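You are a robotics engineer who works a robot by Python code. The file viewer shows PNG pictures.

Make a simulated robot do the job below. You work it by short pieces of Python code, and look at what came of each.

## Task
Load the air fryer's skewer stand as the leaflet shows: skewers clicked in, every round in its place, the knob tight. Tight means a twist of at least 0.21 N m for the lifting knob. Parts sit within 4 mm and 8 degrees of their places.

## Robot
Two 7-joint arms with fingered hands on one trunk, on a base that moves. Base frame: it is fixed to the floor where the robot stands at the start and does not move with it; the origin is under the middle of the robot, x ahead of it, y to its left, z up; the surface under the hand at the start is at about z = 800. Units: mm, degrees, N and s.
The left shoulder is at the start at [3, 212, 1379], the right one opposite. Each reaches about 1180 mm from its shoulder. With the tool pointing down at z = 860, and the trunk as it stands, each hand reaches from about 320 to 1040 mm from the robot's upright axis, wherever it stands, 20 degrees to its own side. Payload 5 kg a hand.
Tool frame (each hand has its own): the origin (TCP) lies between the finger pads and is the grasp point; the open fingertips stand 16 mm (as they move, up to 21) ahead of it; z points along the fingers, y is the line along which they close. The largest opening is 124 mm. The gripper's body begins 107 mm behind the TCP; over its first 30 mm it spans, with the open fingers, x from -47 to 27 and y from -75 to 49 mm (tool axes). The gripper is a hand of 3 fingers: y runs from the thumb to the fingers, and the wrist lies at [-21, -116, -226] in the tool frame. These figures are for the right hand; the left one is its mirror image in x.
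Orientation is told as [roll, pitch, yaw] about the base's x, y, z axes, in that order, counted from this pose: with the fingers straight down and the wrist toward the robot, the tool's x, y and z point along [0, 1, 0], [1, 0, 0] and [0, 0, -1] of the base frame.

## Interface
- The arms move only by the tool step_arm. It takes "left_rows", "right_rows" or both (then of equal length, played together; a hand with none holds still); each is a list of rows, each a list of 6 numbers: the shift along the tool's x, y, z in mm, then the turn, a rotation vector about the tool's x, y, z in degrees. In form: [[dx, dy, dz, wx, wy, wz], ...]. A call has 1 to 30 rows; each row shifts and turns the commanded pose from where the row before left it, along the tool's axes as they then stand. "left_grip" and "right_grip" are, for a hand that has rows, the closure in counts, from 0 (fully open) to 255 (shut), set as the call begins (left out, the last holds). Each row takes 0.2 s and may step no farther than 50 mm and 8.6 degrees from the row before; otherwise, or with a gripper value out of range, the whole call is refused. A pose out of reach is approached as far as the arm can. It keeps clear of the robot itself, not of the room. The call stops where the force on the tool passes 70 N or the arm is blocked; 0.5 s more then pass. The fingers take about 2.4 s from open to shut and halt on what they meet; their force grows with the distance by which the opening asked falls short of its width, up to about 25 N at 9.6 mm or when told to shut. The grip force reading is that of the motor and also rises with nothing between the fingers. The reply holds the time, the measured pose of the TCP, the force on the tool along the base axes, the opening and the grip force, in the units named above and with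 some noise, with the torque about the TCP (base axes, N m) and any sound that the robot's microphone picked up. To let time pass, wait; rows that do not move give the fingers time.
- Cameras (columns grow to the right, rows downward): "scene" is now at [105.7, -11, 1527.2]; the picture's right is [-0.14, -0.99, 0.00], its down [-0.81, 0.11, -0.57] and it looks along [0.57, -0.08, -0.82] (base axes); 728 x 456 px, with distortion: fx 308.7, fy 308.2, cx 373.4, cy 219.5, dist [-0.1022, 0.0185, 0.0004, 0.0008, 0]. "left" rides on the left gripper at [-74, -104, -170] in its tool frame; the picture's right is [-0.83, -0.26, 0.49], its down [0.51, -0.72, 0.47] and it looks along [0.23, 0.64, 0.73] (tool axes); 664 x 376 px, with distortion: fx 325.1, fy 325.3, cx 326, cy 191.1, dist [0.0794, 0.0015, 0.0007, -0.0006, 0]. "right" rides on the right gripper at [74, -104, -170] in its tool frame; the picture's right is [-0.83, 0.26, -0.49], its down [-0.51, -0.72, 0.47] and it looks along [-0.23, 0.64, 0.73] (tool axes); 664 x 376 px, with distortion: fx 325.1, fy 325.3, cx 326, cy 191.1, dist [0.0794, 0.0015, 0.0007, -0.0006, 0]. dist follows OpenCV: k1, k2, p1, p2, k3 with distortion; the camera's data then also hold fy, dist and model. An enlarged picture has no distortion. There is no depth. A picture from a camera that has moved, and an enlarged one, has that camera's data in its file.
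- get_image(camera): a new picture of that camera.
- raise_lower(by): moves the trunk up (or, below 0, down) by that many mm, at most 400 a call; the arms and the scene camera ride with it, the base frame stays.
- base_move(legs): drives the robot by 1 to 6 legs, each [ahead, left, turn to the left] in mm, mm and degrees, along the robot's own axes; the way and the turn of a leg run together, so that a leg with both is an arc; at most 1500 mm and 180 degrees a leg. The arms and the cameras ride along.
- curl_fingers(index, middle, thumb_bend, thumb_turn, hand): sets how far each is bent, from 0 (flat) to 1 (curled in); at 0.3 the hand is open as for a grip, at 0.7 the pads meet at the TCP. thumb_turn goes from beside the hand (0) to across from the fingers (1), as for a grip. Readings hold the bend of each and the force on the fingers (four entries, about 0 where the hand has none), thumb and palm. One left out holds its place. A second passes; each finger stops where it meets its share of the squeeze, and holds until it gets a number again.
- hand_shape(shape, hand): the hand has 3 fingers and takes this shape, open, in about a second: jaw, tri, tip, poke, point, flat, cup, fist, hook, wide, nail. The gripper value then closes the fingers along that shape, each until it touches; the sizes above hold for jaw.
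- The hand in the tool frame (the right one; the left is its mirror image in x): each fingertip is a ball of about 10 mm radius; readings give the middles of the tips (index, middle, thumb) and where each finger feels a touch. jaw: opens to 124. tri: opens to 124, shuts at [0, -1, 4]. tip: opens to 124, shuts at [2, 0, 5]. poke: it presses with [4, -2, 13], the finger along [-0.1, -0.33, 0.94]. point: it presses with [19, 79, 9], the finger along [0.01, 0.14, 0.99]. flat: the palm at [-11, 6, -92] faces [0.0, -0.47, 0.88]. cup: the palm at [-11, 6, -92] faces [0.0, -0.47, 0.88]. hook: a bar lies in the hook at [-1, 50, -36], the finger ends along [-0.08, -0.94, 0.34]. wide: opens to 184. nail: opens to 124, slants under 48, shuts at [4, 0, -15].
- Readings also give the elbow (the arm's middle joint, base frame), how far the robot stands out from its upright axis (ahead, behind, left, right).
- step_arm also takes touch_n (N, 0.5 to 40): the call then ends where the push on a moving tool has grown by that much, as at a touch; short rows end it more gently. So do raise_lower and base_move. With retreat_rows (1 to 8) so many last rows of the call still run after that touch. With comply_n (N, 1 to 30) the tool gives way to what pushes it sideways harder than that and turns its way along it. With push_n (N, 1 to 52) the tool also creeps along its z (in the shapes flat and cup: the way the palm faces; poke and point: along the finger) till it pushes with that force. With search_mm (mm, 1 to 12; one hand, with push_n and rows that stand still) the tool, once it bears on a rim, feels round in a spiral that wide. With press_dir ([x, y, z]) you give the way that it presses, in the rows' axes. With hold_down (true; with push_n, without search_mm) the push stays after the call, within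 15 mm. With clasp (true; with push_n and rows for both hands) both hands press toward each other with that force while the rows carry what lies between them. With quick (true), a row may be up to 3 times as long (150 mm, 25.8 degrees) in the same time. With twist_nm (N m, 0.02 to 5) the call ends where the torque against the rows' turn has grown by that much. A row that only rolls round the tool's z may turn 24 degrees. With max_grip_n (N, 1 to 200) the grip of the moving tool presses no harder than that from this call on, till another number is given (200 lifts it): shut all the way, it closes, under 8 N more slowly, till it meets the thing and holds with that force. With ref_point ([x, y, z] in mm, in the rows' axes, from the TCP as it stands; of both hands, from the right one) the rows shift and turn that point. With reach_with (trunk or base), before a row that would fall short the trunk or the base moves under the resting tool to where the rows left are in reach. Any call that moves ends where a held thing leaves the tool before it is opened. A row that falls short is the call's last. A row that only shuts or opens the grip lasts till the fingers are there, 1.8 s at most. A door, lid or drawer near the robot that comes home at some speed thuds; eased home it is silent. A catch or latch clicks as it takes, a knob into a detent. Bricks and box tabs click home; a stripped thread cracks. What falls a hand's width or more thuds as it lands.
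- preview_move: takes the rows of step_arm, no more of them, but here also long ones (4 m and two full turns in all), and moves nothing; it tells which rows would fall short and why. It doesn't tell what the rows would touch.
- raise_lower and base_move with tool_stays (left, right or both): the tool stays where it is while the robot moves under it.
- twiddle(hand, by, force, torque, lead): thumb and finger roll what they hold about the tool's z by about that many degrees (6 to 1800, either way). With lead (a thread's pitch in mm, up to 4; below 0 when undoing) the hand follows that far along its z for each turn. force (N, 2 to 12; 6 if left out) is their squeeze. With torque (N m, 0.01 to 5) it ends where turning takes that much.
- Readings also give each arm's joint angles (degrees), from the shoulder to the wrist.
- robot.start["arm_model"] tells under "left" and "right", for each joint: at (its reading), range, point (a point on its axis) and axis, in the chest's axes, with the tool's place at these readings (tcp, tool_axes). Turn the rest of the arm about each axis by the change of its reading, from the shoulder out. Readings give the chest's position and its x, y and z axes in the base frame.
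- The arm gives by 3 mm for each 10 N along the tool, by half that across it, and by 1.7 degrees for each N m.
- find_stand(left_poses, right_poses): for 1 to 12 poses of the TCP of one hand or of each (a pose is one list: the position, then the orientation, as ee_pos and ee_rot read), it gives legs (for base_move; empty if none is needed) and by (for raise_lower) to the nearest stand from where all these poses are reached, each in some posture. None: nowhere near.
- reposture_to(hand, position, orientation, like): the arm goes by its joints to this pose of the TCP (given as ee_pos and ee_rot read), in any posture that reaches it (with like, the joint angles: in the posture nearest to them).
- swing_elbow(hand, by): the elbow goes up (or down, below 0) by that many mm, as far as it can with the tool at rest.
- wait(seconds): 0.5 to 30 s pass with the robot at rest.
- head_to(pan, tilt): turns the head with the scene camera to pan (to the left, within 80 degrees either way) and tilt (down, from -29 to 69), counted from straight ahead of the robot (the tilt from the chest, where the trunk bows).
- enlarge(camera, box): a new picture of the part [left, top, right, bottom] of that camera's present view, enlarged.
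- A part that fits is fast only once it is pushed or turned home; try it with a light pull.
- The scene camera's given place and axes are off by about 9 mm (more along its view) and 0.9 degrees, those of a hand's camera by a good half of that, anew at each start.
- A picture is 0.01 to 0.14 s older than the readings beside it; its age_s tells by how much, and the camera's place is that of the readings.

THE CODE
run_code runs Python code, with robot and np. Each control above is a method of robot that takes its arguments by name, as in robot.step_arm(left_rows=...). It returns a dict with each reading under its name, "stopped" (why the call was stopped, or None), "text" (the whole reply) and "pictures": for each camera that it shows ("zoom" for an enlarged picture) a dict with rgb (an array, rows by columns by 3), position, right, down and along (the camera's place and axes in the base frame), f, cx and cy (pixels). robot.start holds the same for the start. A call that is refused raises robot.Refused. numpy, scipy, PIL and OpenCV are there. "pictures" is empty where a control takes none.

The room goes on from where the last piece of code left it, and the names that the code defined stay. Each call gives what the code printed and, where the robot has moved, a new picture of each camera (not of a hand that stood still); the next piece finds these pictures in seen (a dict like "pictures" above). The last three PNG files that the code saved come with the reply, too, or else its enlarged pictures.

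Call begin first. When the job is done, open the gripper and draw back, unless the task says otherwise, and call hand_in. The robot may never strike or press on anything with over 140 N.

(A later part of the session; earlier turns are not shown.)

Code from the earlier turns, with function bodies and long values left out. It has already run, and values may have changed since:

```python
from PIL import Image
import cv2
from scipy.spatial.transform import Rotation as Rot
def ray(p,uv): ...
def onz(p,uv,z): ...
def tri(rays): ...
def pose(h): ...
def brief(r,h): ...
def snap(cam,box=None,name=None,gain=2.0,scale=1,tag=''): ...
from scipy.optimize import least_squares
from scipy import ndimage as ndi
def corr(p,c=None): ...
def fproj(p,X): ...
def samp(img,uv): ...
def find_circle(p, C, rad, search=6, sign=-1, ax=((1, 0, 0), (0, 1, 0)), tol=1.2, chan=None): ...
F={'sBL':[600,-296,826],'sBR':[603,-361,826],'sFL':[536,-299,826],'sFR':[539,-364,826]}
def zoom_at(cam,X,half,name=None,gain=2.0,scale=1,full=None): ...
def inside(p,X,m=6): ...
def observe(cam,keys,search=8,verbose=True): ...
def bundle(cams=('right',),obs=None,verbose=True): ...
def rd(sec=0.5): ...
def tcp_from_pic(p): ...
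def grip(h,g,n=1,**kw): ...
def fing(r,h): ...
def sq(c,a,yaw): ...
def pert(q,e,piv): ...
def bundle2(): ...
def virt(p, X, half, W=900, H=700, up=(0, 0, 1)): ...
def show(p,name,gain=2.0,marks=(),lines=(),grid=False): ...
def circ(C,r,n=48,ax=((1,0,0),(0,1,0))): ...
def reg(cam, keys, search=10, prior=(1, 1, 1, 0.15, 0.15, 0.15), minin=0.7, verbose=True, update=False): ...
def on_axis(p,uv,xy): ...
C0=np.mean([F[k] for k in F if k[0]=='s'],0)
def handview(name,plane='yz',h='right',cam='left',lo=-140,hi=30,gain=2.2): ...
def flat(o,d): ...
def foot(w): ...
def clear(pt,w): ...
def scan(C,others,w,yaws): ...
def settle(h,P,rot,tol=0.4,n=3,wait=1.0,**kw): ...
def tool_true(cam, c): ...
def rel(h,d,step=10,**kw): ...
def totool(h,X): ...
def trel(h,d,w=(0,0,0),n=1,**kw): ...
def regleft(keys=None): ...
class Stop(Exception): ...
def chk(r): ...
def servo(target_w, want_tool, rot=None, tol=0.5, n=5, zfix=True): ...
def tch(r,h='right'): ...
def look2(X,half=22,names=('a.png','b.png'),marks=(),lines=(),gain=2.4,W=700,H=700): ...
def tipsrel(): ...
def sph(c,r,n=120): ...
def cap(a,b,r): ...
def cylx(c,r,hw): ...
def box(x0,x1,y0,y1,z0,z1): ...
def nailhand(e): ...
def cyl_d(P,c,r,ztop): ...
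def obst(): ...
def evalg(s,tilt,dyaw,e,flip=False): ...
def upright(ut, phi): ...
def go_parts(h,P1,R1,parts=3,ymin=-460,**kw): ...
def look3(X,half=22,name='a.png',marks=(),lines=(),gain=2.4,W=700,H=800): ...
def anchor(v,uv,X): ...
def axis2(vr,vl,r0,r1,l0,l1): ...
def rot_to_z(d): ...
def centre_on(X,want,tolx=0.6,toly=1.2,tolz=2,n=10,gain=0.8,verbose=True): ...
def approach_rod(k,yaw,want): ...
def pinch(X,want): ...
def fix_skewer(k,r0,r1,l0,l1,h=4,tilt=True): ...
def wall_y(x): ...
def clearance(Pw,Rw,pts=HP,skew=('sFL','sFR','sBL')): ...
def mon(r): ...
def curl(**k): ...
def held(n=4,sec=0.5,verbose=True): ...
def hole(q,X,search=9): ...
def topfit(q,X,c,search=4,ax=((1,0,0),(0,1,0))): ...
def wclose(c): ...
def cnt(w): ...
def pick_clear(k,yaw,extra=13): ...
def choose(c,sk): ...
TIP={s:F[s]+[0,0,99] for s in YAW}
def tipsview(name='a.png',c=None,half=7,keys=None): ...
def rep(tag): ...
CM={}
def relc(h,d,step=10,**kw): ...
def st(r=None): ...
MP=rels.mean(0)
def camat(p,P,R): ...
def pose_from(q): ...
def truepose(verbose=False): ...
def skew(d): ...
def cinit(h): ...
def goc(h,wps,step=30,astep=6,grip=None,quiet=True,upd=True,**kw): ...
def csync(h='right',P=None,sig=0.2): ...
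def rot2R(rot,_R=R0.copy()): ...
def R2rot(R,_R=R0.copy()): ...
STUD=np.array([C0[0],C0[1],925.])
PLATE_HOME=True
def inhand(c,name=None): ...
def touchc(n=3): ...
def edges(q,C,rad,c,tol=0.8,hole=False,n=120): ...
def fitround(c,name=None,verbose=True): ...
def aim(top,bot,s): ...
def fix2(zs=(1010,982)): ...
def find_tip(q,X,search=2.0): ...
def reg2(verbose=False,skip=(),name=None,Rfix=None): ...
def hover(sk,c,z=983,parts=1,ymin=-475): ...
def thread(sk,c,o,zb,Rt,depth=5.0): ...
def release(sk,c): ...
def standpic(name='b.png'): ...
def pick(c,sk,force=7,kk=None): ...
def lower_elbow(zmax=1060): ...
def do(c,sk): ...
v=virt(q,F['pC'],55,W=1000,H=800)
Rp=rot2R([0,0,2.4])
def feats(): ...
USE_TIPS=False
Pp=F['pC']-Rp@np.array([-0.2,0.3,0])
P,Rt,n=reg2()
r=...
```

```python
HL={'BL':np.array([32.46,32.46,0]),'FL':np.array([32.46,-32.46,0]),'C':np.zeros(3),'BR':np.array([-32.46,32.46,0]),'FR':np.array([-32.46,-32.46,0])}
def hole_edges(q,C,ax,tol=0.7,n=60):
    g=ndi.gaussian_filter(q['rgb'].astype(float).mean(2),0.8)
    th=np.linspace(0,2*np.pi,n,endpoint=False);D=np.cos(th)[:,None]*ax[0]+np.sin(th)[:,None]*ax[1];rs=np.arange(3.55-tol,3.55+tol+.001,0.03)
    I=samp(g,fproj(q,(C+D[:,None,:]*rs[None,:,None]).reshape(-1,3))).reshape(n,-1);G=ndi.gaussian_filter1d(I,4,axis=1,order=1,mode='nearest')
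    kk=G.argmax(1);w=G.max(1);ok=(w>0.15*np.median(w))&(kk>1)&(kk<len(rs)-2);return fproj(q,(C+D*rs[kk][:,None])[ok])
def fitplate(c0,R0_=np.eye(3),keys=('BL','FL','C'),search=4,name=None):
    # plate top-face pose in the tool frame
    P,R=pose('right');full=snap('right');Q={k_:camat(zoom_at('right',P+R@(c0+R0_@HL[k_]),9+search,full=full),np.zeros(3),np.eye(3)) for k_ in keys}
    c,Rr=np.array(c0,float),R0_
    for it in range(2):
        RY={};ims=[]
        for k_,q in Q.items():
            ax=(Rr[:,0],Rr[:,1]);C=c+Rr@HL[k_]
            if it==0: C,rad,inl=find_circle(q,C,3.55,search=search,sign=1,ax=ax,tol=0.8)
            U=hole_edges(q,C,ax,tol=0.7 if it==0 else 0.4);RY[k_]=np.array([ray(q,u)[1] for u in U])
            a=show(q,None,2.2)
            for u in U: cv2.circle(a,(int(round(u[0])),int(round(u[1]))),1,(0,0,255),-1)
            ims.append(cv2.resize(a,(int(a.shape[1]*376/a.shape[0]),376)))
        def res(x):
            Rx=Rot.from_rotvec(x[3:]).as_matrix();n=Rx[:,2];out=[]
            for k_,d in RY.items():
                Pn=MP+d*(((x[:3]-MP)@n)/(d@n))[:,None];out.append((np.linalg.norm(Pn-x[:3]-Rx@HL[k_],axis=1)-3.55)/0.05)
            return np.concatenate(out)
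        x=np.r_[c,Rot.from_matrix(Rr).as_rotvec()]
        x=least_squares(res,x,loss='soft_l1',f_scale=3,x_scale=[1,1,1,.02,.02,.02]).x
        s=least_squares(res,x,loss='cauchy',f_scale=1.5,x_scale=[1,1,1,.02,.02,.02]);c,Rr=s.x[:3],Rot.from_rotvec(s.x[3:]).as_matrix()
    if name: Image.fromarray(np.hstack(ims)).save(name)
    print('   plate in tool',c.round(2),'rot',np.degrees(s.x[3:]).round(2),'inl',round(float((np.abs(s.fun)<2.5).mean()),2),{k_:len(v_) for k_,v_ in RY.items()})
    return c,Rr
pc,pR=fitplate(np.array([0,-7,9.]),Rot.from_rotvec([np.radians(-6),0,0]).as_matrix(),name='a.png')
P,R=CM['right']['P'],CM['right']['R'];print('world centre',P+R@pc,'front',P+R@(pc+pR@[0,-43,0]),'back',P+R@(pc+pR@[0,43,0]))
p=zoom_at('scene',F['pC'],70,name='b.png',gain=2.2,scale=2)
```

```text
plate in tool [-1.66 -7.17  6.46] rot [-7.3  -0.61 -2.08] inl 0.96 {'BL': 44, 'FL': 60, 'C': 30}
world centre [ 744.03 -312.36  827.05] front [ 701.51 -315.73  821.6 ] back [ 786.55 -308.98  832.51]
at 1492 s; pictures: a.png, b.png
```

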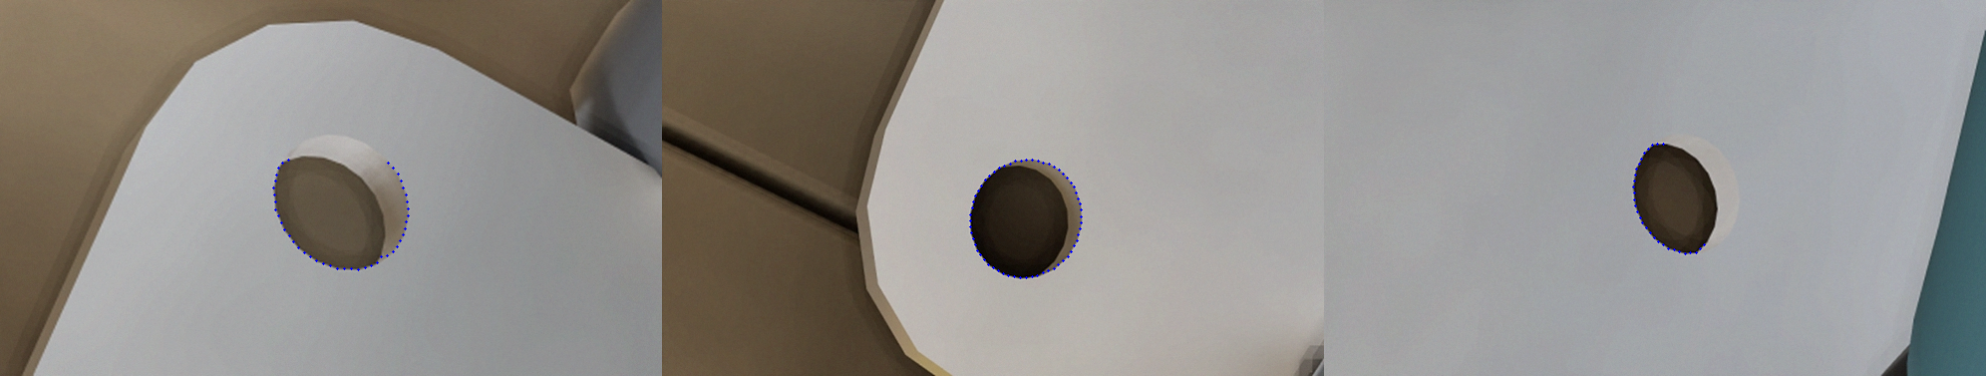

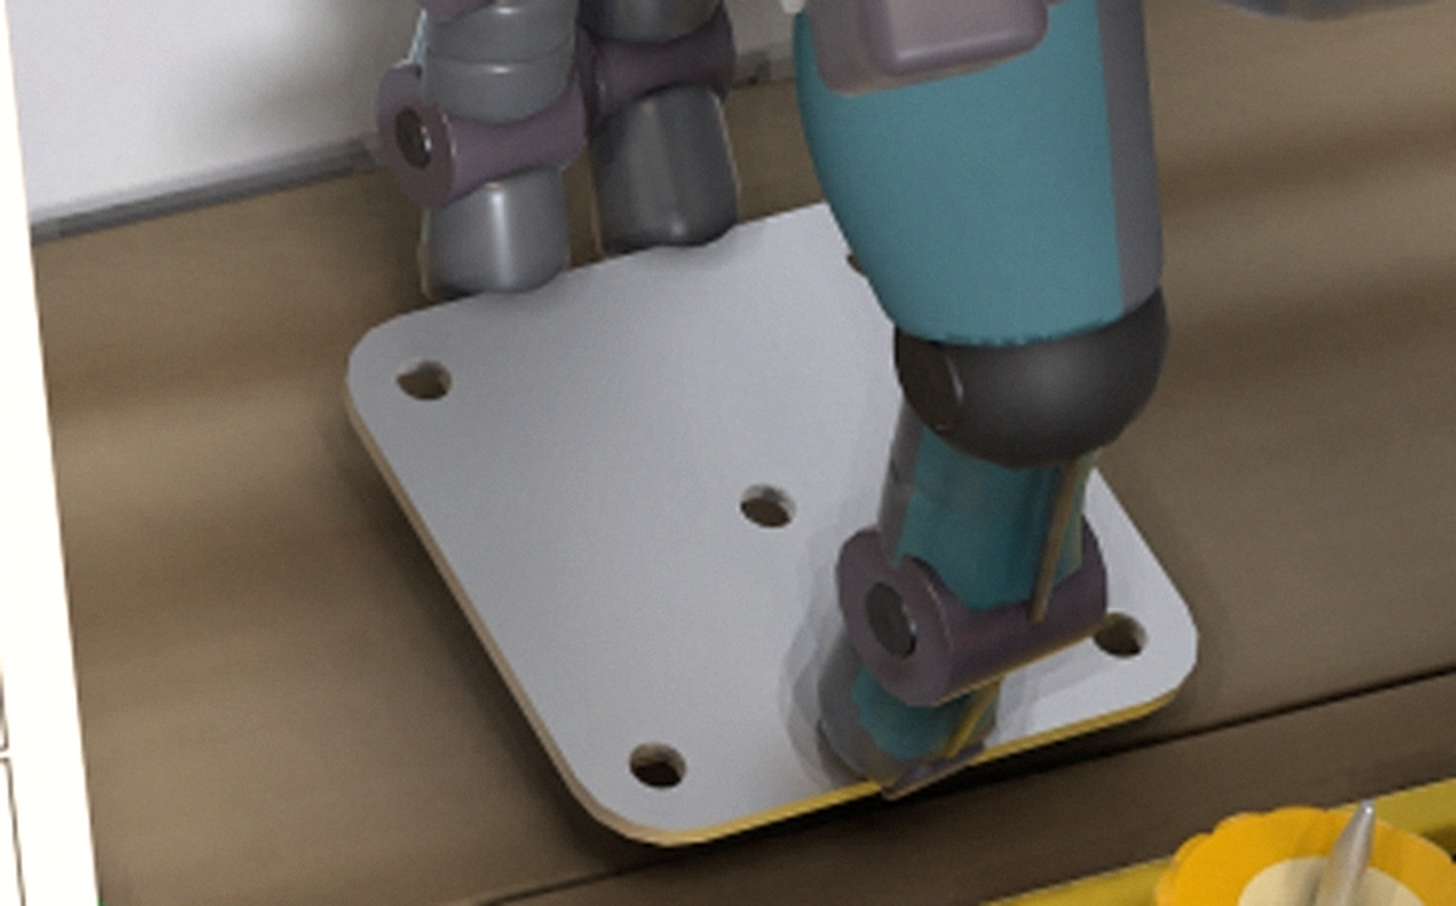

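```python
r=grip('right',255,2,max_grip_n=4);tch(r)
r=grip('right',cnt(96),6);r=rd(0.8);tch(r)
chk(relc('right',[-2,0,25],step=4,touch_n=3,max_grip_n=200));rd(1)
P,R=CM['right']['P'],CM['right']['R']
pc,pR=fitplate(R.T@(np.array([744,-312.3,825.3])-P),Rot.from_rotvec([0,0,np.radians(-2)]).as_matrix(),name='a.png')
print('world',P+R@pc,R2rot(R@pR))
p=zoom_at('scene',F['pC'],70,name='b.png',gain=2.2,scale=1)
```

```text
t 1492.5 None ff [2.5, 1.6, 0.1, 0.0, 6.0, 0.0] tips [[11.4, 43.8, 4.7], [-13.1, 43.1, 4.9], [0.9, -46.0, 3.7]] touch [[11.4, 34.9, 7.4], [-13.6, 35.2, 6.1], [-3.3, -47.6, 14.6]] F [0.17, 0.09, 0.25] 
  t 1495.6 None ff [0.0, 0.1, 0.0, 0.0, 0.0, 0.1] tips [[12.4, 58.3, 5.3], [-11.3, 57.0, 4.8], [-0.3, -58.7, 3.1]] touch None F [0.39, -0.12, -0.1] 
   plate in tool [-1.06 -6.54 33.56] rot [ 0.25  0.3  -0.97] inl 0.9 {'BL': 46, 'FL': 60, 'C': 60}
world [ 742.59 -311.6   824.91] [0.31 0.24 3.4 ]
at 1499 s; pictures: scene, right, a.png, b.png
```

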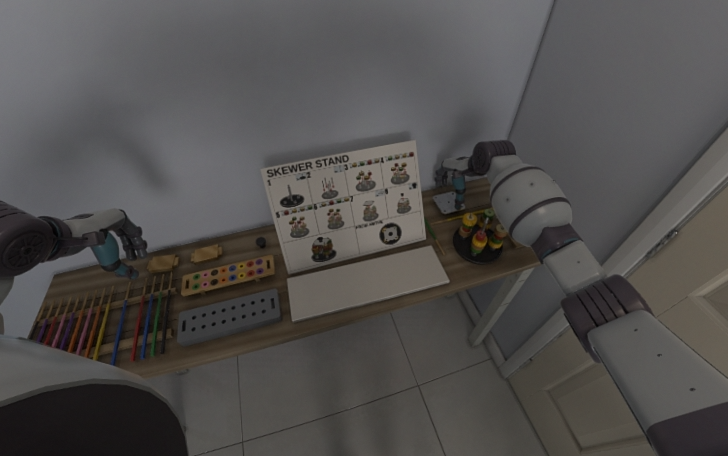

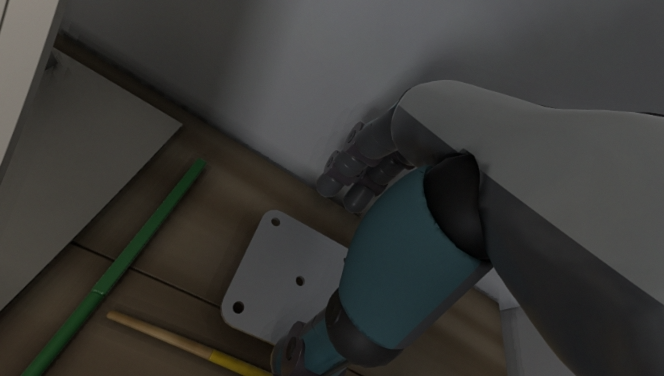

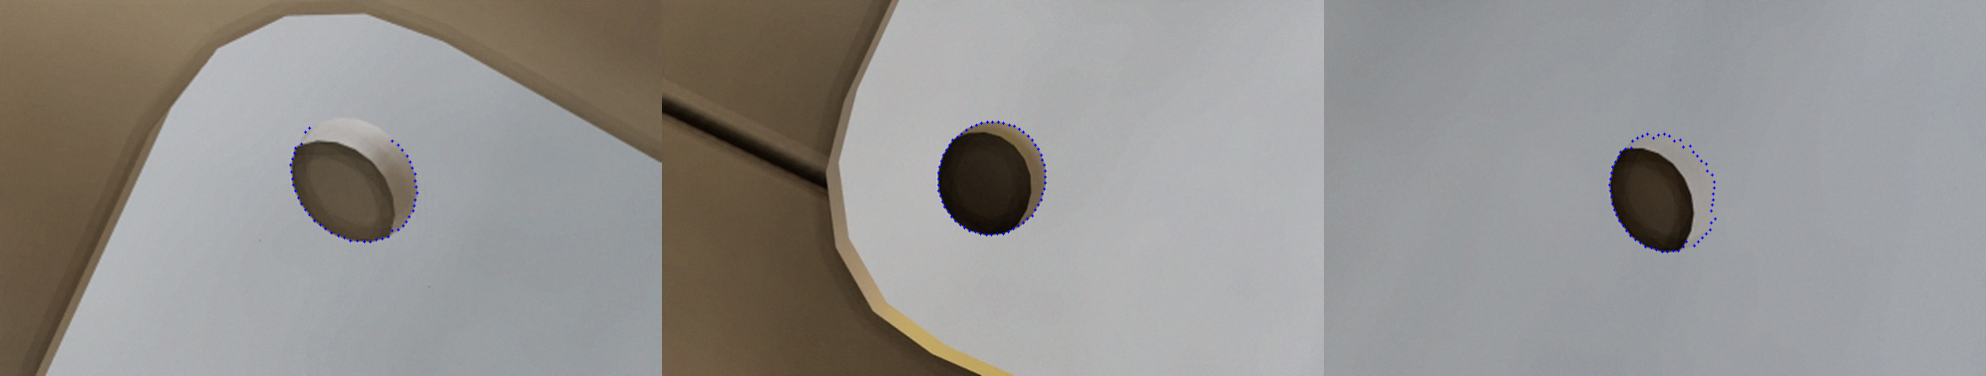

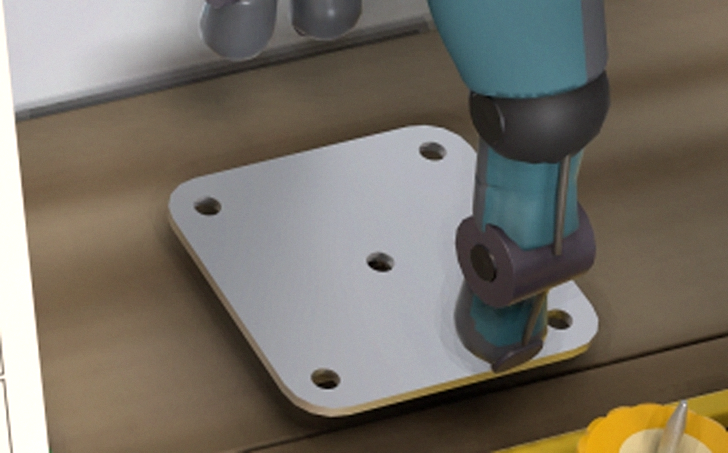

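```python
PC=P+R@pc;PC[2]=825.3;PLATE_HOME=False
q=camat(snap('right'),P,R);print('pencil',onz(q,(213,354),809),onz(q,(262,374),809))
Rp=rot2R([0,0,3.4]);r=grip('right',cnt(87),4);fing(r,'right')
Pp=PC-Rp@np.array([-0.2,-1.4,0])
chk(goc('right',[([Pp[0],Pp[1],848],Rp)],step=5,astep=1,touch_n=3));rd(1)
P,R=CM['right']['P'],CM['right']['R'];pc,pR=fitplate(R.T@(PC-P),search=2)
want=np.array([-0.2,-1.6,-0.75]);d=R@(pc-want);print(d)
r=goc('right',[(P+[d[0],d[1],-2],None),(P+d,None)],step=2.5,touch_n=2.0,quiet=False,upd=False);r=rd(1);tch(r)
pc,pR=fitplate(want,search=2)
p=zoom_at('scene',PC-[20,0,0],70,name='b.png',gain=2.2,scale=2)
```

```text
pencil [ 684.57 -283.15  809.  ] [ 686.38 -315.7   809.  ]
  t 1499.7 tri w 86.1 ff 0.1 [0.0, 0.1, 0.1, 0.0, 0.1, 0.1] tips [[12.1, 52.7, 4.3], [-13.2, 53.5, 4.4], [0.0, -53.9, 3.5]] bend [0.42, 0.42, 0.43, 0.99] {'left_mean force': [0.13, -0.02, -0.03], 'right_mean force': [0.17, -0.08, -0.07], "right joints allow a turn about the tool's z of": [110.0, -50.0]}
   plate in tool [ 0.35 -1.51 23.52] rot [ 0.23  0.33 -0.09] inl 0.88 {'BL': 47, 'FL': 60, 'C': 49}
[  0.06   0.55 -24.27]
t=1504.3 stop=None pos=[744.5, -311.5, 823.9] rot=[-0.2, -0.2, 3.4] F=[0.1, -0.7, 1.0] T=[0.01, -0.01, 0.0] w=86.5 ff=0.0 elbow=[186.3, -291.6, 1073.1]
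   extra {"right joints allow a turn about the tool's z of": [110.0, -40.0]}
  t 1505.3 None ff [0.1, 0.1, 0.1, 0.1, 0.2, 0.0] tips [[12.1, 52.7, 4.3], [-13.2, 53.5, 4.4], [0.0, -53.9, 3.5]] touch None F [0.13, -0.19, 0.27] 
   plate in tool [-0.6  -0.8  -0.58] rot [ 0.2   0.27 -0.09] inl 0.86 {'BL': 44, 'FL': 60, 'C': 51}
at 1505 s; pictures: scene, right, b.png
```

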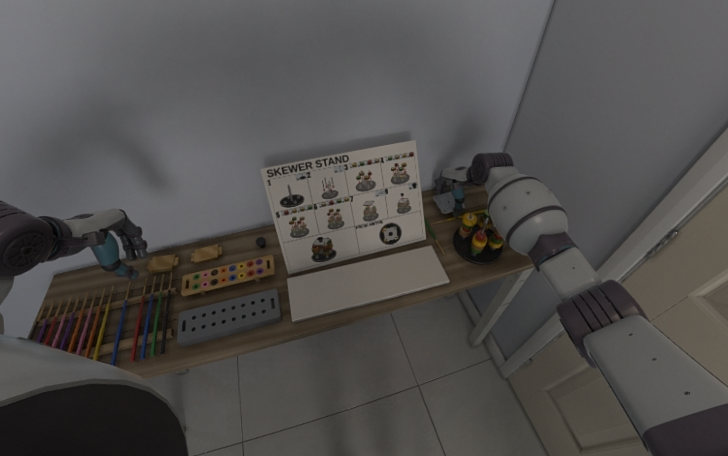

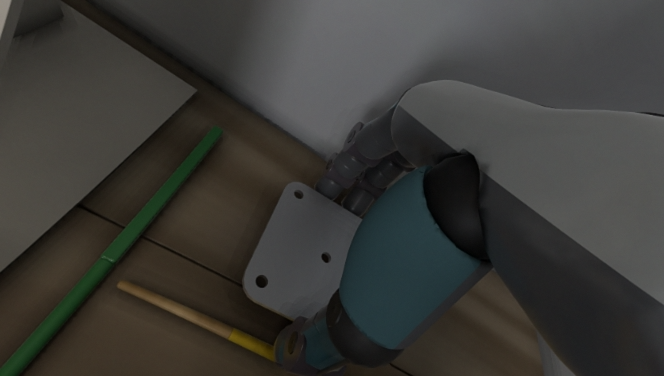

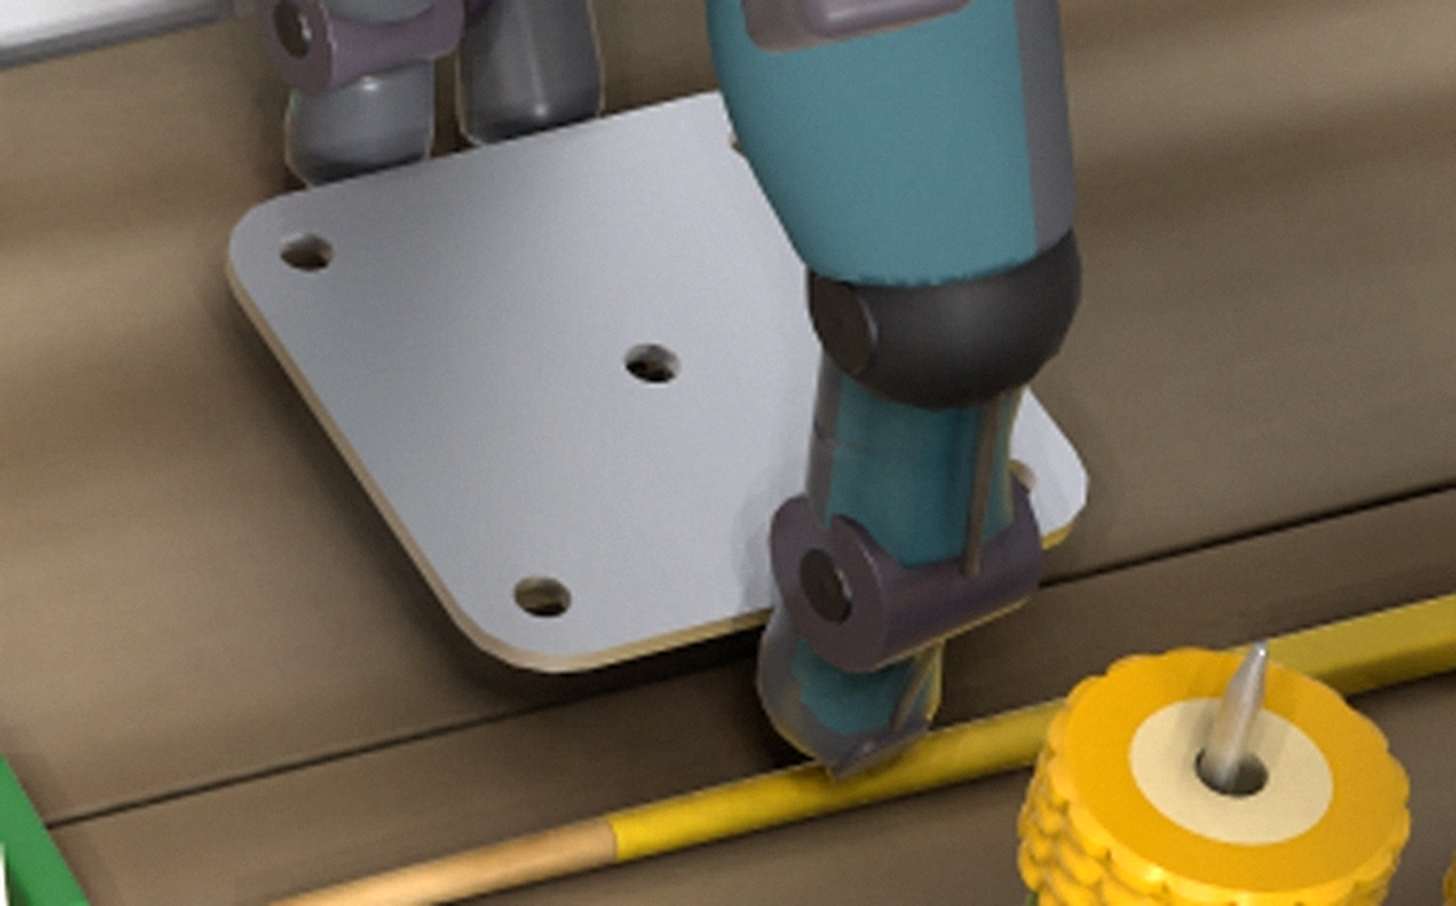

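```python
P,R=CM['right']['P'],CM['right']['R'];q=camat(snap('right'),P,R);print('pencil',onz(q,(231,334),809),onz(q,(118,285),809))
r=grip('right',255,6,max_grip_n=7);tch(r);r=rd(0.5);tch(r)
pc,pR=fitplate(pc,search=3)
r=chk(relc('right',[0,0,6],step=1.5))
for i in range(3): r=rd(1.0);tch(r)
pc,pR=fitplate(pc,search=4,name='a.png')
```

```text
pencil [ 683.66 -282.13  809.  ] [ 680.45 -223.38  809.  ]
  t 1507.0 None ff [3.1, 3.8, 0.0, 0.0, 6.9, 0.1] tips [[13.0, 51.2, 5.6], [-12.0, 51.9, 5.2], [0.3, -50.4, 3.8]] touch [[12.2, 43.4, 4.5], [-12.0, 44.3, 3.9], [-0.2, -41.8, 3.9]] F [0.06, 0.11, -0.31] 
  t 1507.5 None ff [3.0, 3.7, 0.0, 0.0, 6.8, 0.1] tips [[13.0, 51.2, 5.6], [-12.0, 51.9, 5.2], [0.3, -50.4, 3.8]] touch [[13.3, 43.8, 3.7], [-12.2, 43.6, 4.0], [0.2, -42.1, 4.5]] F [-0.15, -0.31, -0.13] 
   plate in tool [ 0.05 -0.45  0.54] rot [ 0.81  5.45 -0.01] inl 0.78 {'BL': 48, 'FL': 60, 'C': 53}
  t 1509.6 None ff [3.3, 3.6, 0.1, 0.0, 6.8, 0.0] tips [[12.1, 50.5, 3.9], [-12.0, 51.9, 5.2], [1.3, -51.2, 4.1]] touch [[12.2, 44.0, 2.8], [-12.3, 44.5, 4.1], [0.5, -42.2, 3.9]] F [-0.13, -0.38, -0.62] 
  t 1510.6 None ff [3.4, 3.7, 0.0, 0.0, 6.9, 0.0] tips [[12.1, 50.5, 3.9], [-12.0, 51.9, 5.2], [1.3, -51.2, 4.1]] touch [[12.0, 43.5, 2.9], [-11.7, 44.1, 4.1], [0.8, -42.6, 3.7]] F [0.37, 0.28, -0.47] 
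  t 1511.6 None ff [3.3, 3.7, 0.0, 0.0, 7.0, 0.0] tips [[12.1, 50.5, 3.9], [-12.0, 51.9, 5.2], [1.3, -51.2, 4.1]] touch [[12.1, 44.2, 2.6], [-12.9, 43.8, 4.7], [1.2, -41.9, 3.9]] F [0.12, 0.01, -0.32] 
   plate in tool [-0.45  0.39 -0.78] rot [-0.14  2.28  0.35] inl 0.85 {'BL': 47, 'FL': 60, 'C': 60}
at 1512 s; pictures: scene, right, a.png
```

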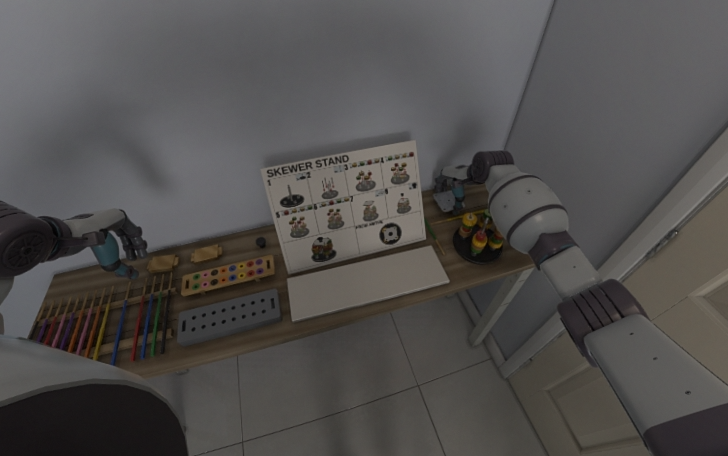

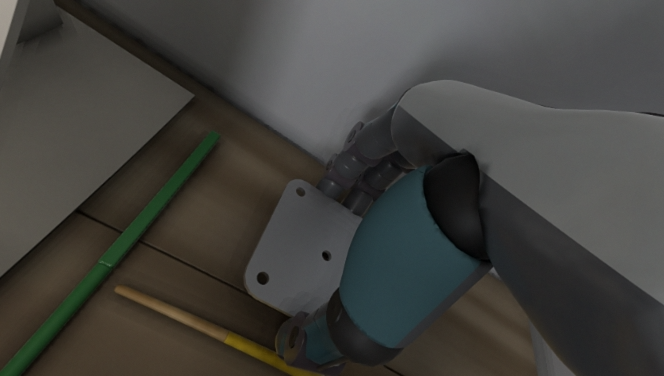

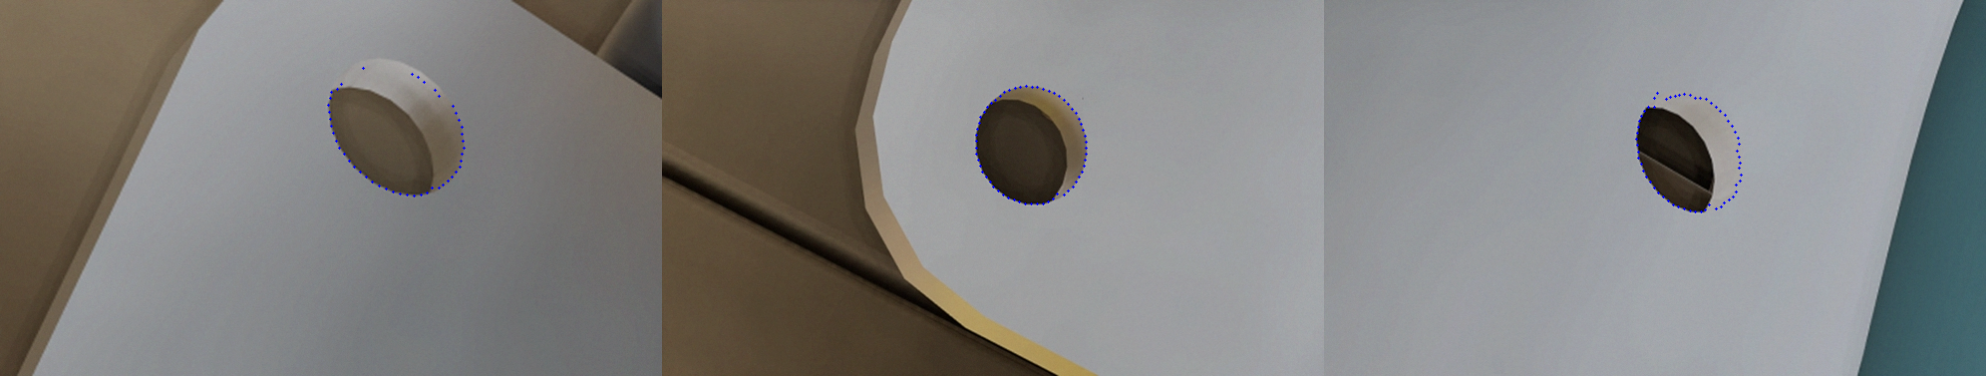

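```python
def hole_edges(q,C,ax,tol=0.7,n=72):
    g=ndi.gaussian_filter(q['rgb'].astype(float).mean(2),0.8)
    th=np.linspace(0,2*np.pi,n,endpoint=False);D=np.cos(th)[:,None]*ax[0]+np.sin(th)[:,None]*ax[1];rs=np.arange(3.55-tol,3.55+tol+.001,0.03)
    I=samp(g,fproj(q,(C+D[:,None,:]*rs[None,:,None]).reshape(-1,3))).reshape(n,-1);G=np.abs(ndi.gaussian_filter1d(I,4,axis=1,order=1,mode='nearest'))
    kk=G.argmax(1);w=G.max(1);ok=(w>0.25*np.percentile(w,85))&(kk>1)&(kk<len(rs)-2)
    v=MP-C;v=v-ax[0]*0;ok&=(D@v)/np.linalg.norm(v[:2])>-0.35 if np.linalg.norm(v[:2])/abs(v[2])>0.3 else True
    return fproj(q,(C+D*rs[kk][:,None])[ok])
pc,pR=fitplate(pc,pR,search=1.5);pc,pR=fitplate(pc,pR,search=1.5)
for d in ([0,0,6],[0,12,0],[0,-12,0],[-4,0,0],[4,0,-4]):
    r=chk(relc('right',d,step=6));r=rd(1.0)
tch(r);pc,pR=fitplate(pc,pR,search=2,name='a.png')
```

```text
plate in tool [-0.5   0.49 -0.64] rot [-0.27  2.24  0.31] inl 0.95 {'BL': 37, 'FL': 43, 'C': 31}
   plate in tool [-0.51  0.5  -0.62] rot [-0.28  2.24  0.3 ] inl 0.95 {'BL': 37, 'FL': 43, 'C': 31}
  t 1519.8 None ff [3.0, 3.9, 0.0, 0.0, 6.8, 0.0] tips [[12.0, 50.4, 4.8], [-12.5, 50.9, 5.3], [0.5, -50.7, 3.5]] touch [[11.3, 43.2, 3.7], [-11.6, 42.9, 3.6], [0.4, -42.7, 3.1]] F [0.11, -0.06, -0.4] 
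   plate in tool [-0.48  0.37 -0.59] rot [-0.05 -0.5  -0.05] inl 0.96 {'BL': 38, 'FL': 43, 'C': 32}
at 1520 s; pictures: scene, a.png
```

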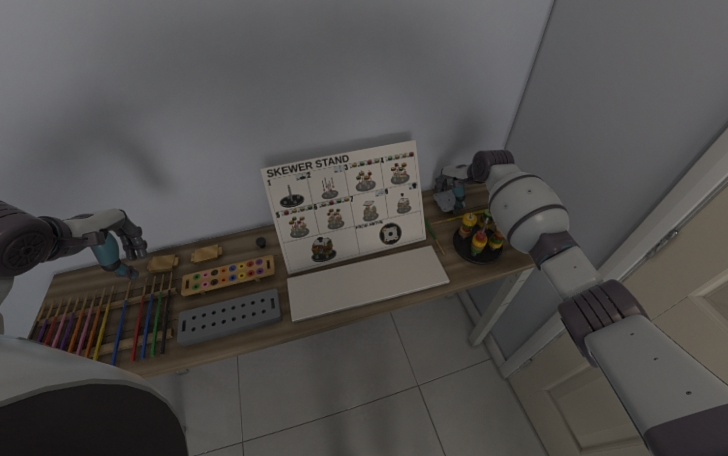

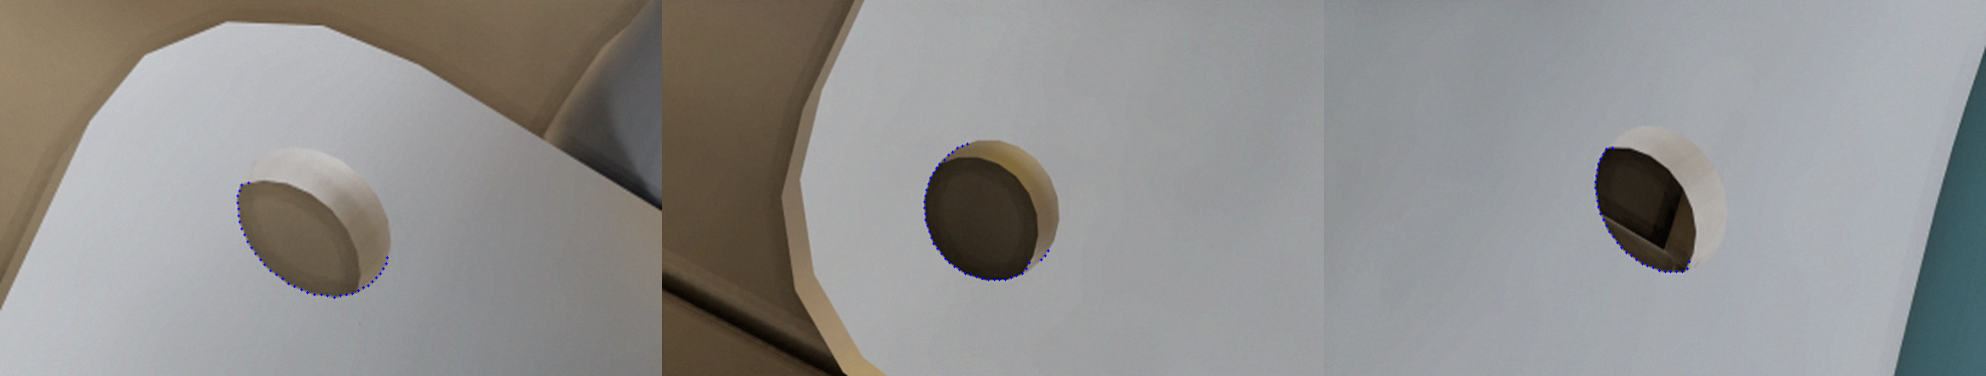

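```python
USE_TIPS=True
Rs=rot2R([0,0,2.73]);p0=CM['right']['P']
chk(goc('right',[([p0[0]-5,p0[1],850],None),([p0[0]-25,p0[1]-10,958],None)],step=8));r=rd(0.5);tch(r)
chk(goc('right',[([C0[0]+25,C0[1]-45,958],Rs)],step=8));r=rd(1.2);tch(r);print(r['right_elbow'])
P,Rt,n=reg2(verbose=True,name='b.png');print(P,R2rot(Rt),R2rot(CM['right']['R']))
if n>=2: CM['right']['C'][:3,:3]+=np.eye(3)*0.6;csync(P=P)
pc,pR=fitplate(pc,pR,search=2,name='a.png')
```

```text
t 1524.2 None ff [3.5, 3.4, 0.1, 0.0, 7.0, 0.1] tips [[12.0, 50.4, 4.8], [-13.1, 50.3, 4.9], [2.2, -51.4, 4.2]] touch [[12.5, 44.4, 3.6], [-12.5, 42.8, 4.0], [2.3, -42.8, 4.1]] F [0.2, 0.17, -0.49] 
  t 1529.5 None ff [3.2, 4.1, 0.0, 0.0, 7.4, 0.0] tips [[12.0, 50.4, 4.8], [-13.1, 50.3, 4.9], [0.6, -50.9, 2.9]] touch [[12.0, 43.7, 3.8], [-13.5, 44.2, 4.7], [0.4, -41.5, 3.1]] F [0.08, 0.29, -0.6] 
[47.1, -397.4, 1083.2]
     sFR [ 0.03 -0.16] 5.73 1.0 True
     sBL [ 0.16 -0.12] 7.86 1.0 True
     sFL [ 0.17 -0.07] 7.68 1.0 True
     sBR [-0.52  1.8 ] 0.52 0.0 False
   reg ['sFR', 'sBL', 'sFL'] d [-0.02  0.15 -0.15] maxres 0.05
[ 593.74 -374.79  957.95] [-0.09  0.37  2.87] [-0.01  0.02  2.72]
   plate in tool [-0.72  0.44 -0.57] rot [-0.13  0.89  0.22] inl 0.99 {'BL': 38, 'FL': 44, 'C': 44}
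at 1529 s; pictures: scene, right, b.png, a.png
```

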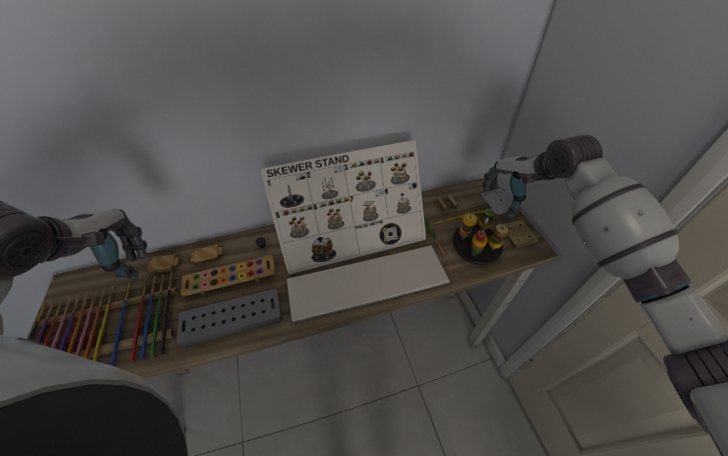

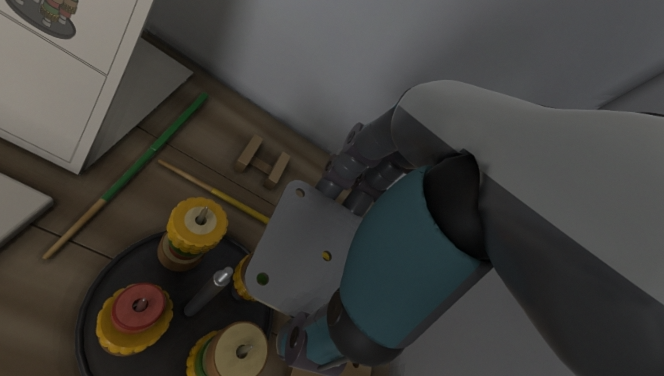

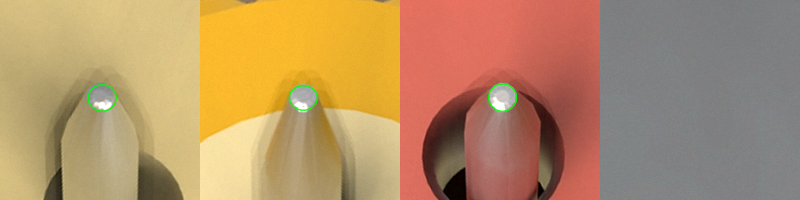

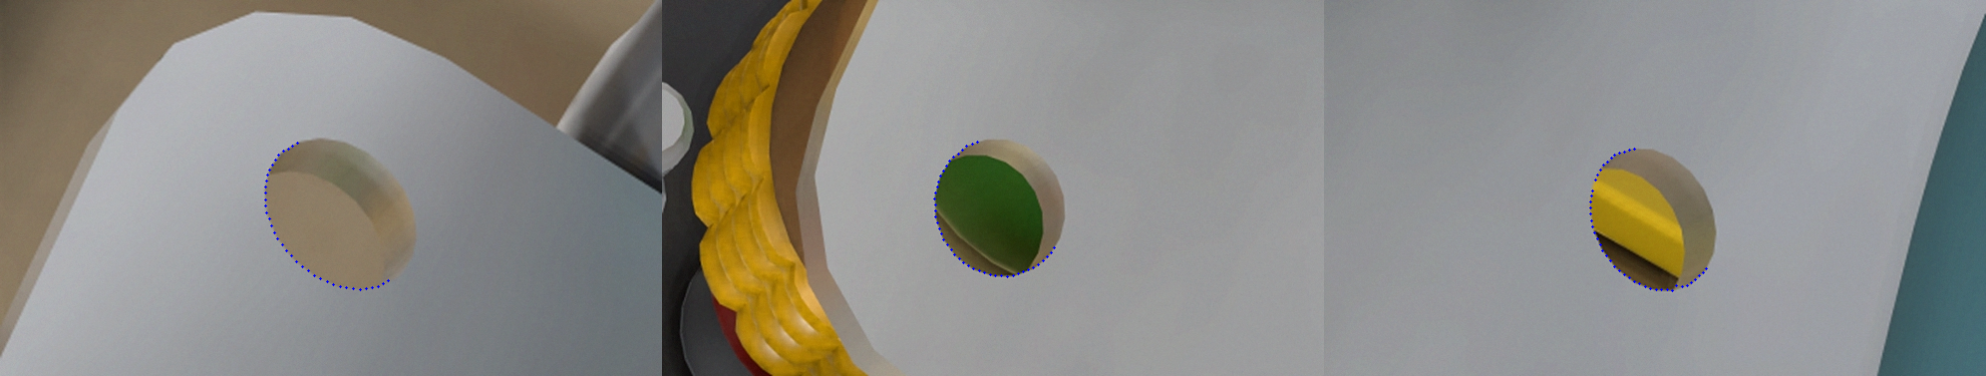

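```python
def ptg(zbot):
    P=np.r_[C0[:2],zbot+3]-Rt@pc;return P
t=ptg(926.7)
chk(goc('right',[([t[0],t[1],955],None),(t,None)],step=5,touch_n=2,upd=False));r=rd(1.2);tch(r);print(r['right_ee_pos'],t)
pc,pR=fitplate(pc,pR,search=1.5)
def holeview(name='a.png'):
    P,R=CM['right']['P'],Rt;full=snap('right');ims=[]
    for k_,X,rad in (('BL',TIP['sBL'],0.7),('FL',TIP['sFL'],0.7),('C',STUD,2.0)):
        Hc=P+R@(pc+pR@HL[k_]);q=camat(zoom_at('right',Hc,10,full=full),P,R)
        v=virt(q,Hc,7,W=560,H=560);Xi=np.r_[Hc[:2],X[2]]
        ims.append(show(v,None,2.2,lines=[circ(Xi,rad)],marks=[Hc]))
    Image.fromarray(np.hstack(ims)).save(name)
holeview()
p=zoom_at('scene',STUD,65,name='b.png',gain=2.2,scale=2)
```

```text
t 1534.4 None ff [3.2, 4.1, 0.1, 0.0, 7.3, 0.0] tips [[12.0, 50.4, 4.8], [-13.1, 50.3, 4.9], [0.6, -50.9, 2.9]] touch [[12.3, 44.2, 3.1], [-13.4, 44.4, 4.2], [0.0, -42.1, 3.1]] F [-0.01, 0.2, -0.54] 
[568.0, -328.9, 929.0] [ 568.11 -329.38  929.13]
   plate in tool [-0.73  0.44 -0.64] rot [-0.12  0.89  0.22] inl 0.99 {'BL': 39, 'FL': 44, 'C': 45}
at 1534 s; pictures: scene, right, a.png, b.png
```

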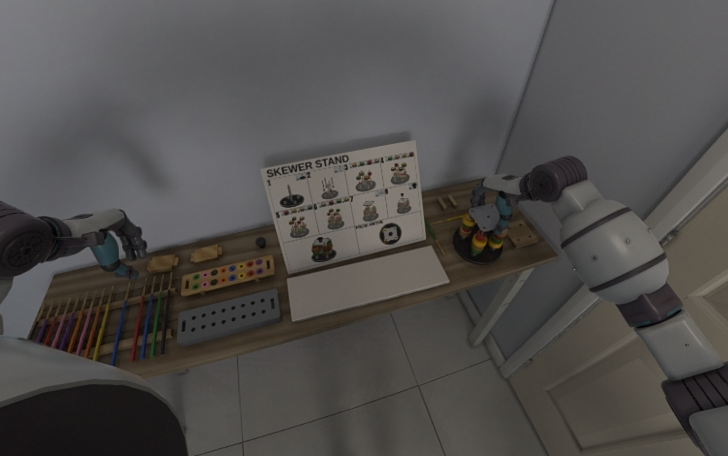

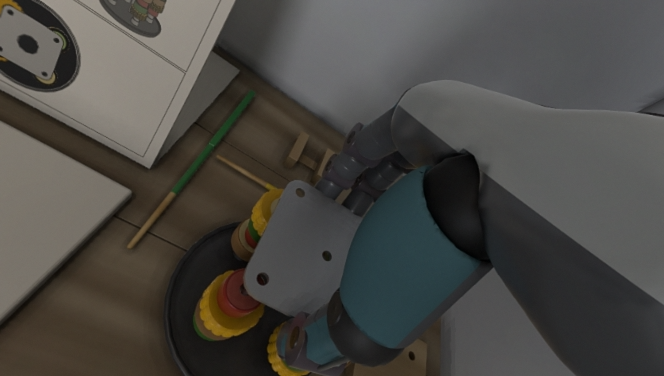

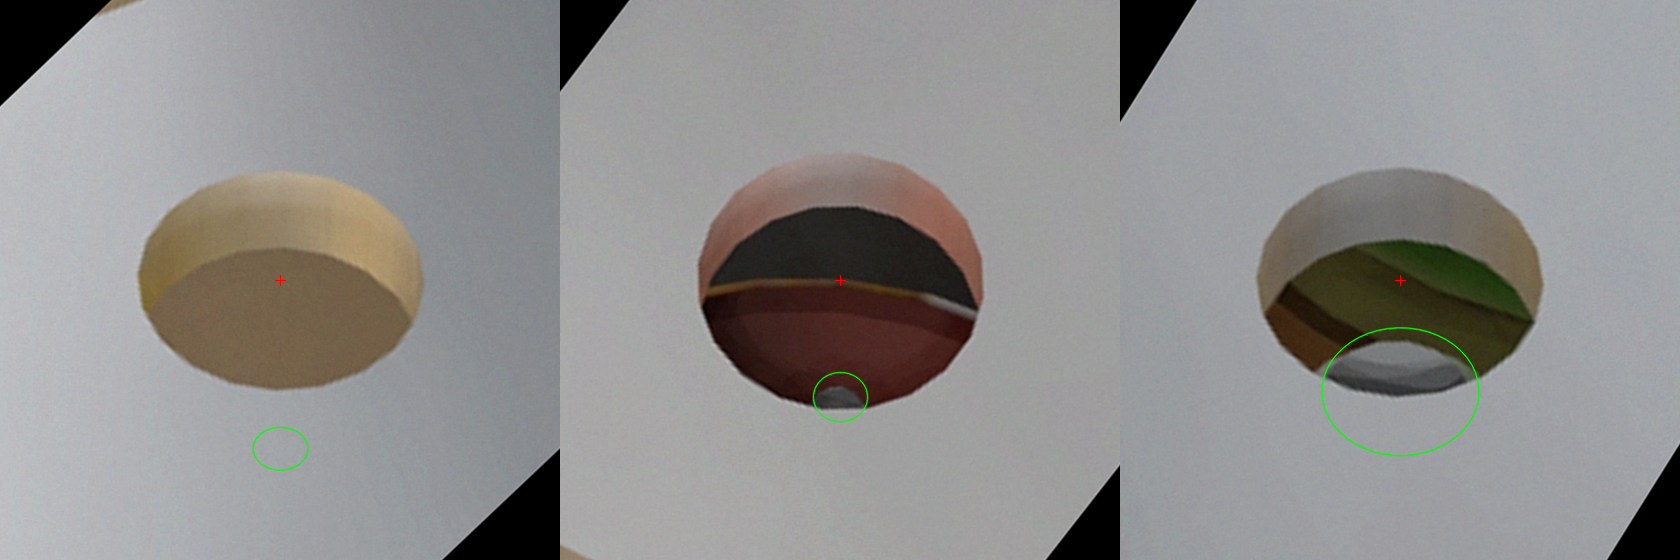

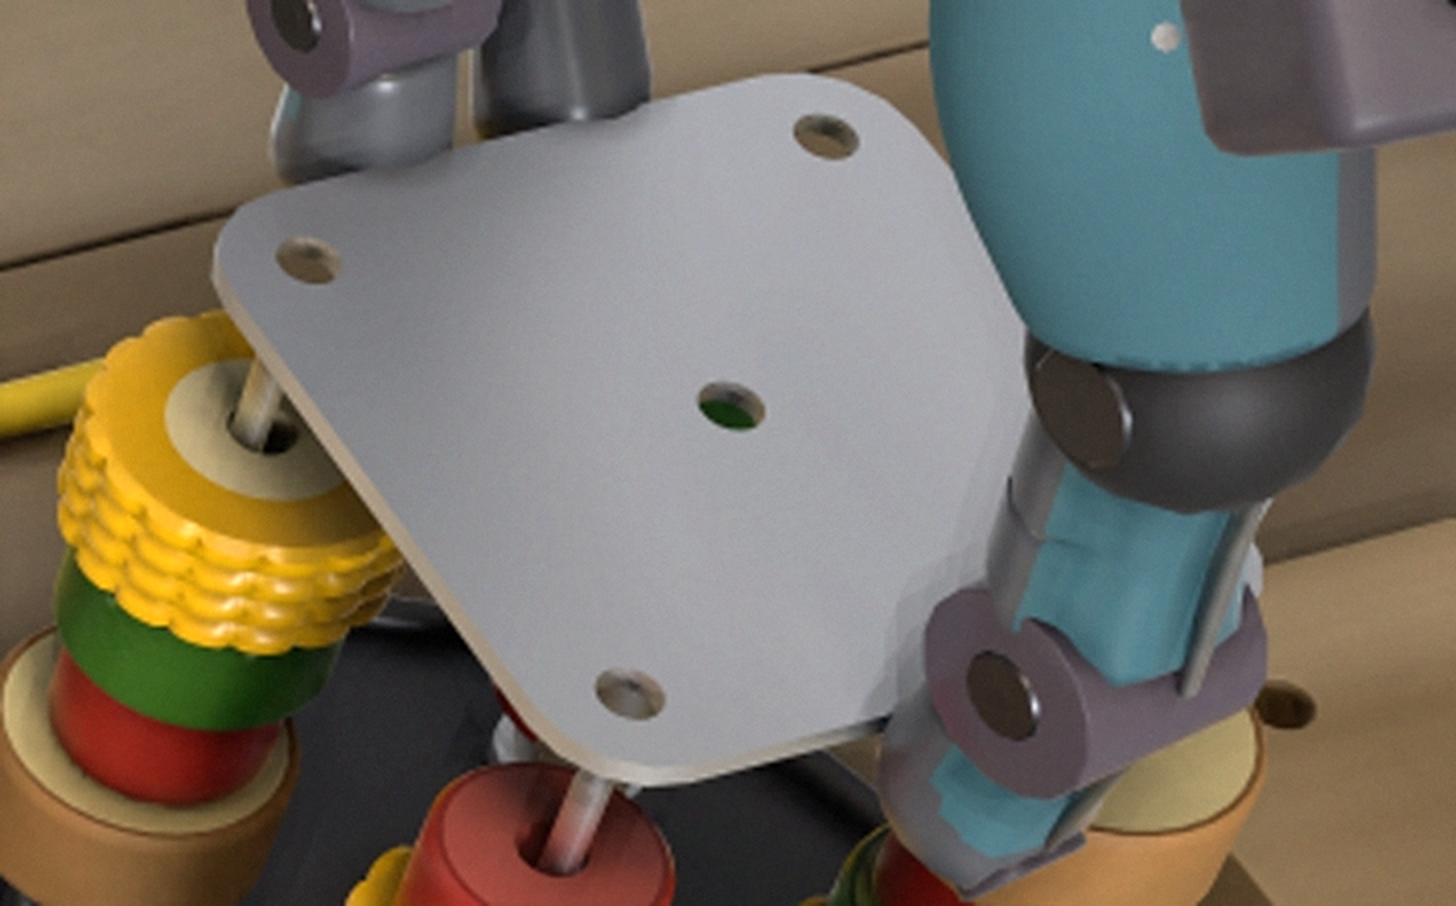

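```python
r=goc('right',[(CM['right']['P']+[-0.1,0.1,-4.5],None)],step=1,touch_n=2,upd=False);print(r['stopped']);r=rd(1.0);tch(r)
pc,pR=fitplate(pc,pR,keys=('BL','FL','C'),search=1.0);holeview()
```

```text
None
  t 1536.9 None ff [3.2, 4.1, 0.1, 0.1, 7.3, 0.0] tips [[12.0, 50.4, 4.8], [-13.1, 50.3, 4.9], [0.6, -50.9, 2.9]] touch [[13.0, 43.9, 4.8], [-12.7, 44.3, 3.9], [-0.4, -42.2, 2.8]] F [0.0, -0.26, -0.71] 
   plate in tool [-0.73  0.47 -0.55] rot [-0.17  0.94  0.22] inl 1.0 {'BL': 37, 'FL': 45, 'C': 45}
at 1537 s; pictures: scene, right, a.png
```

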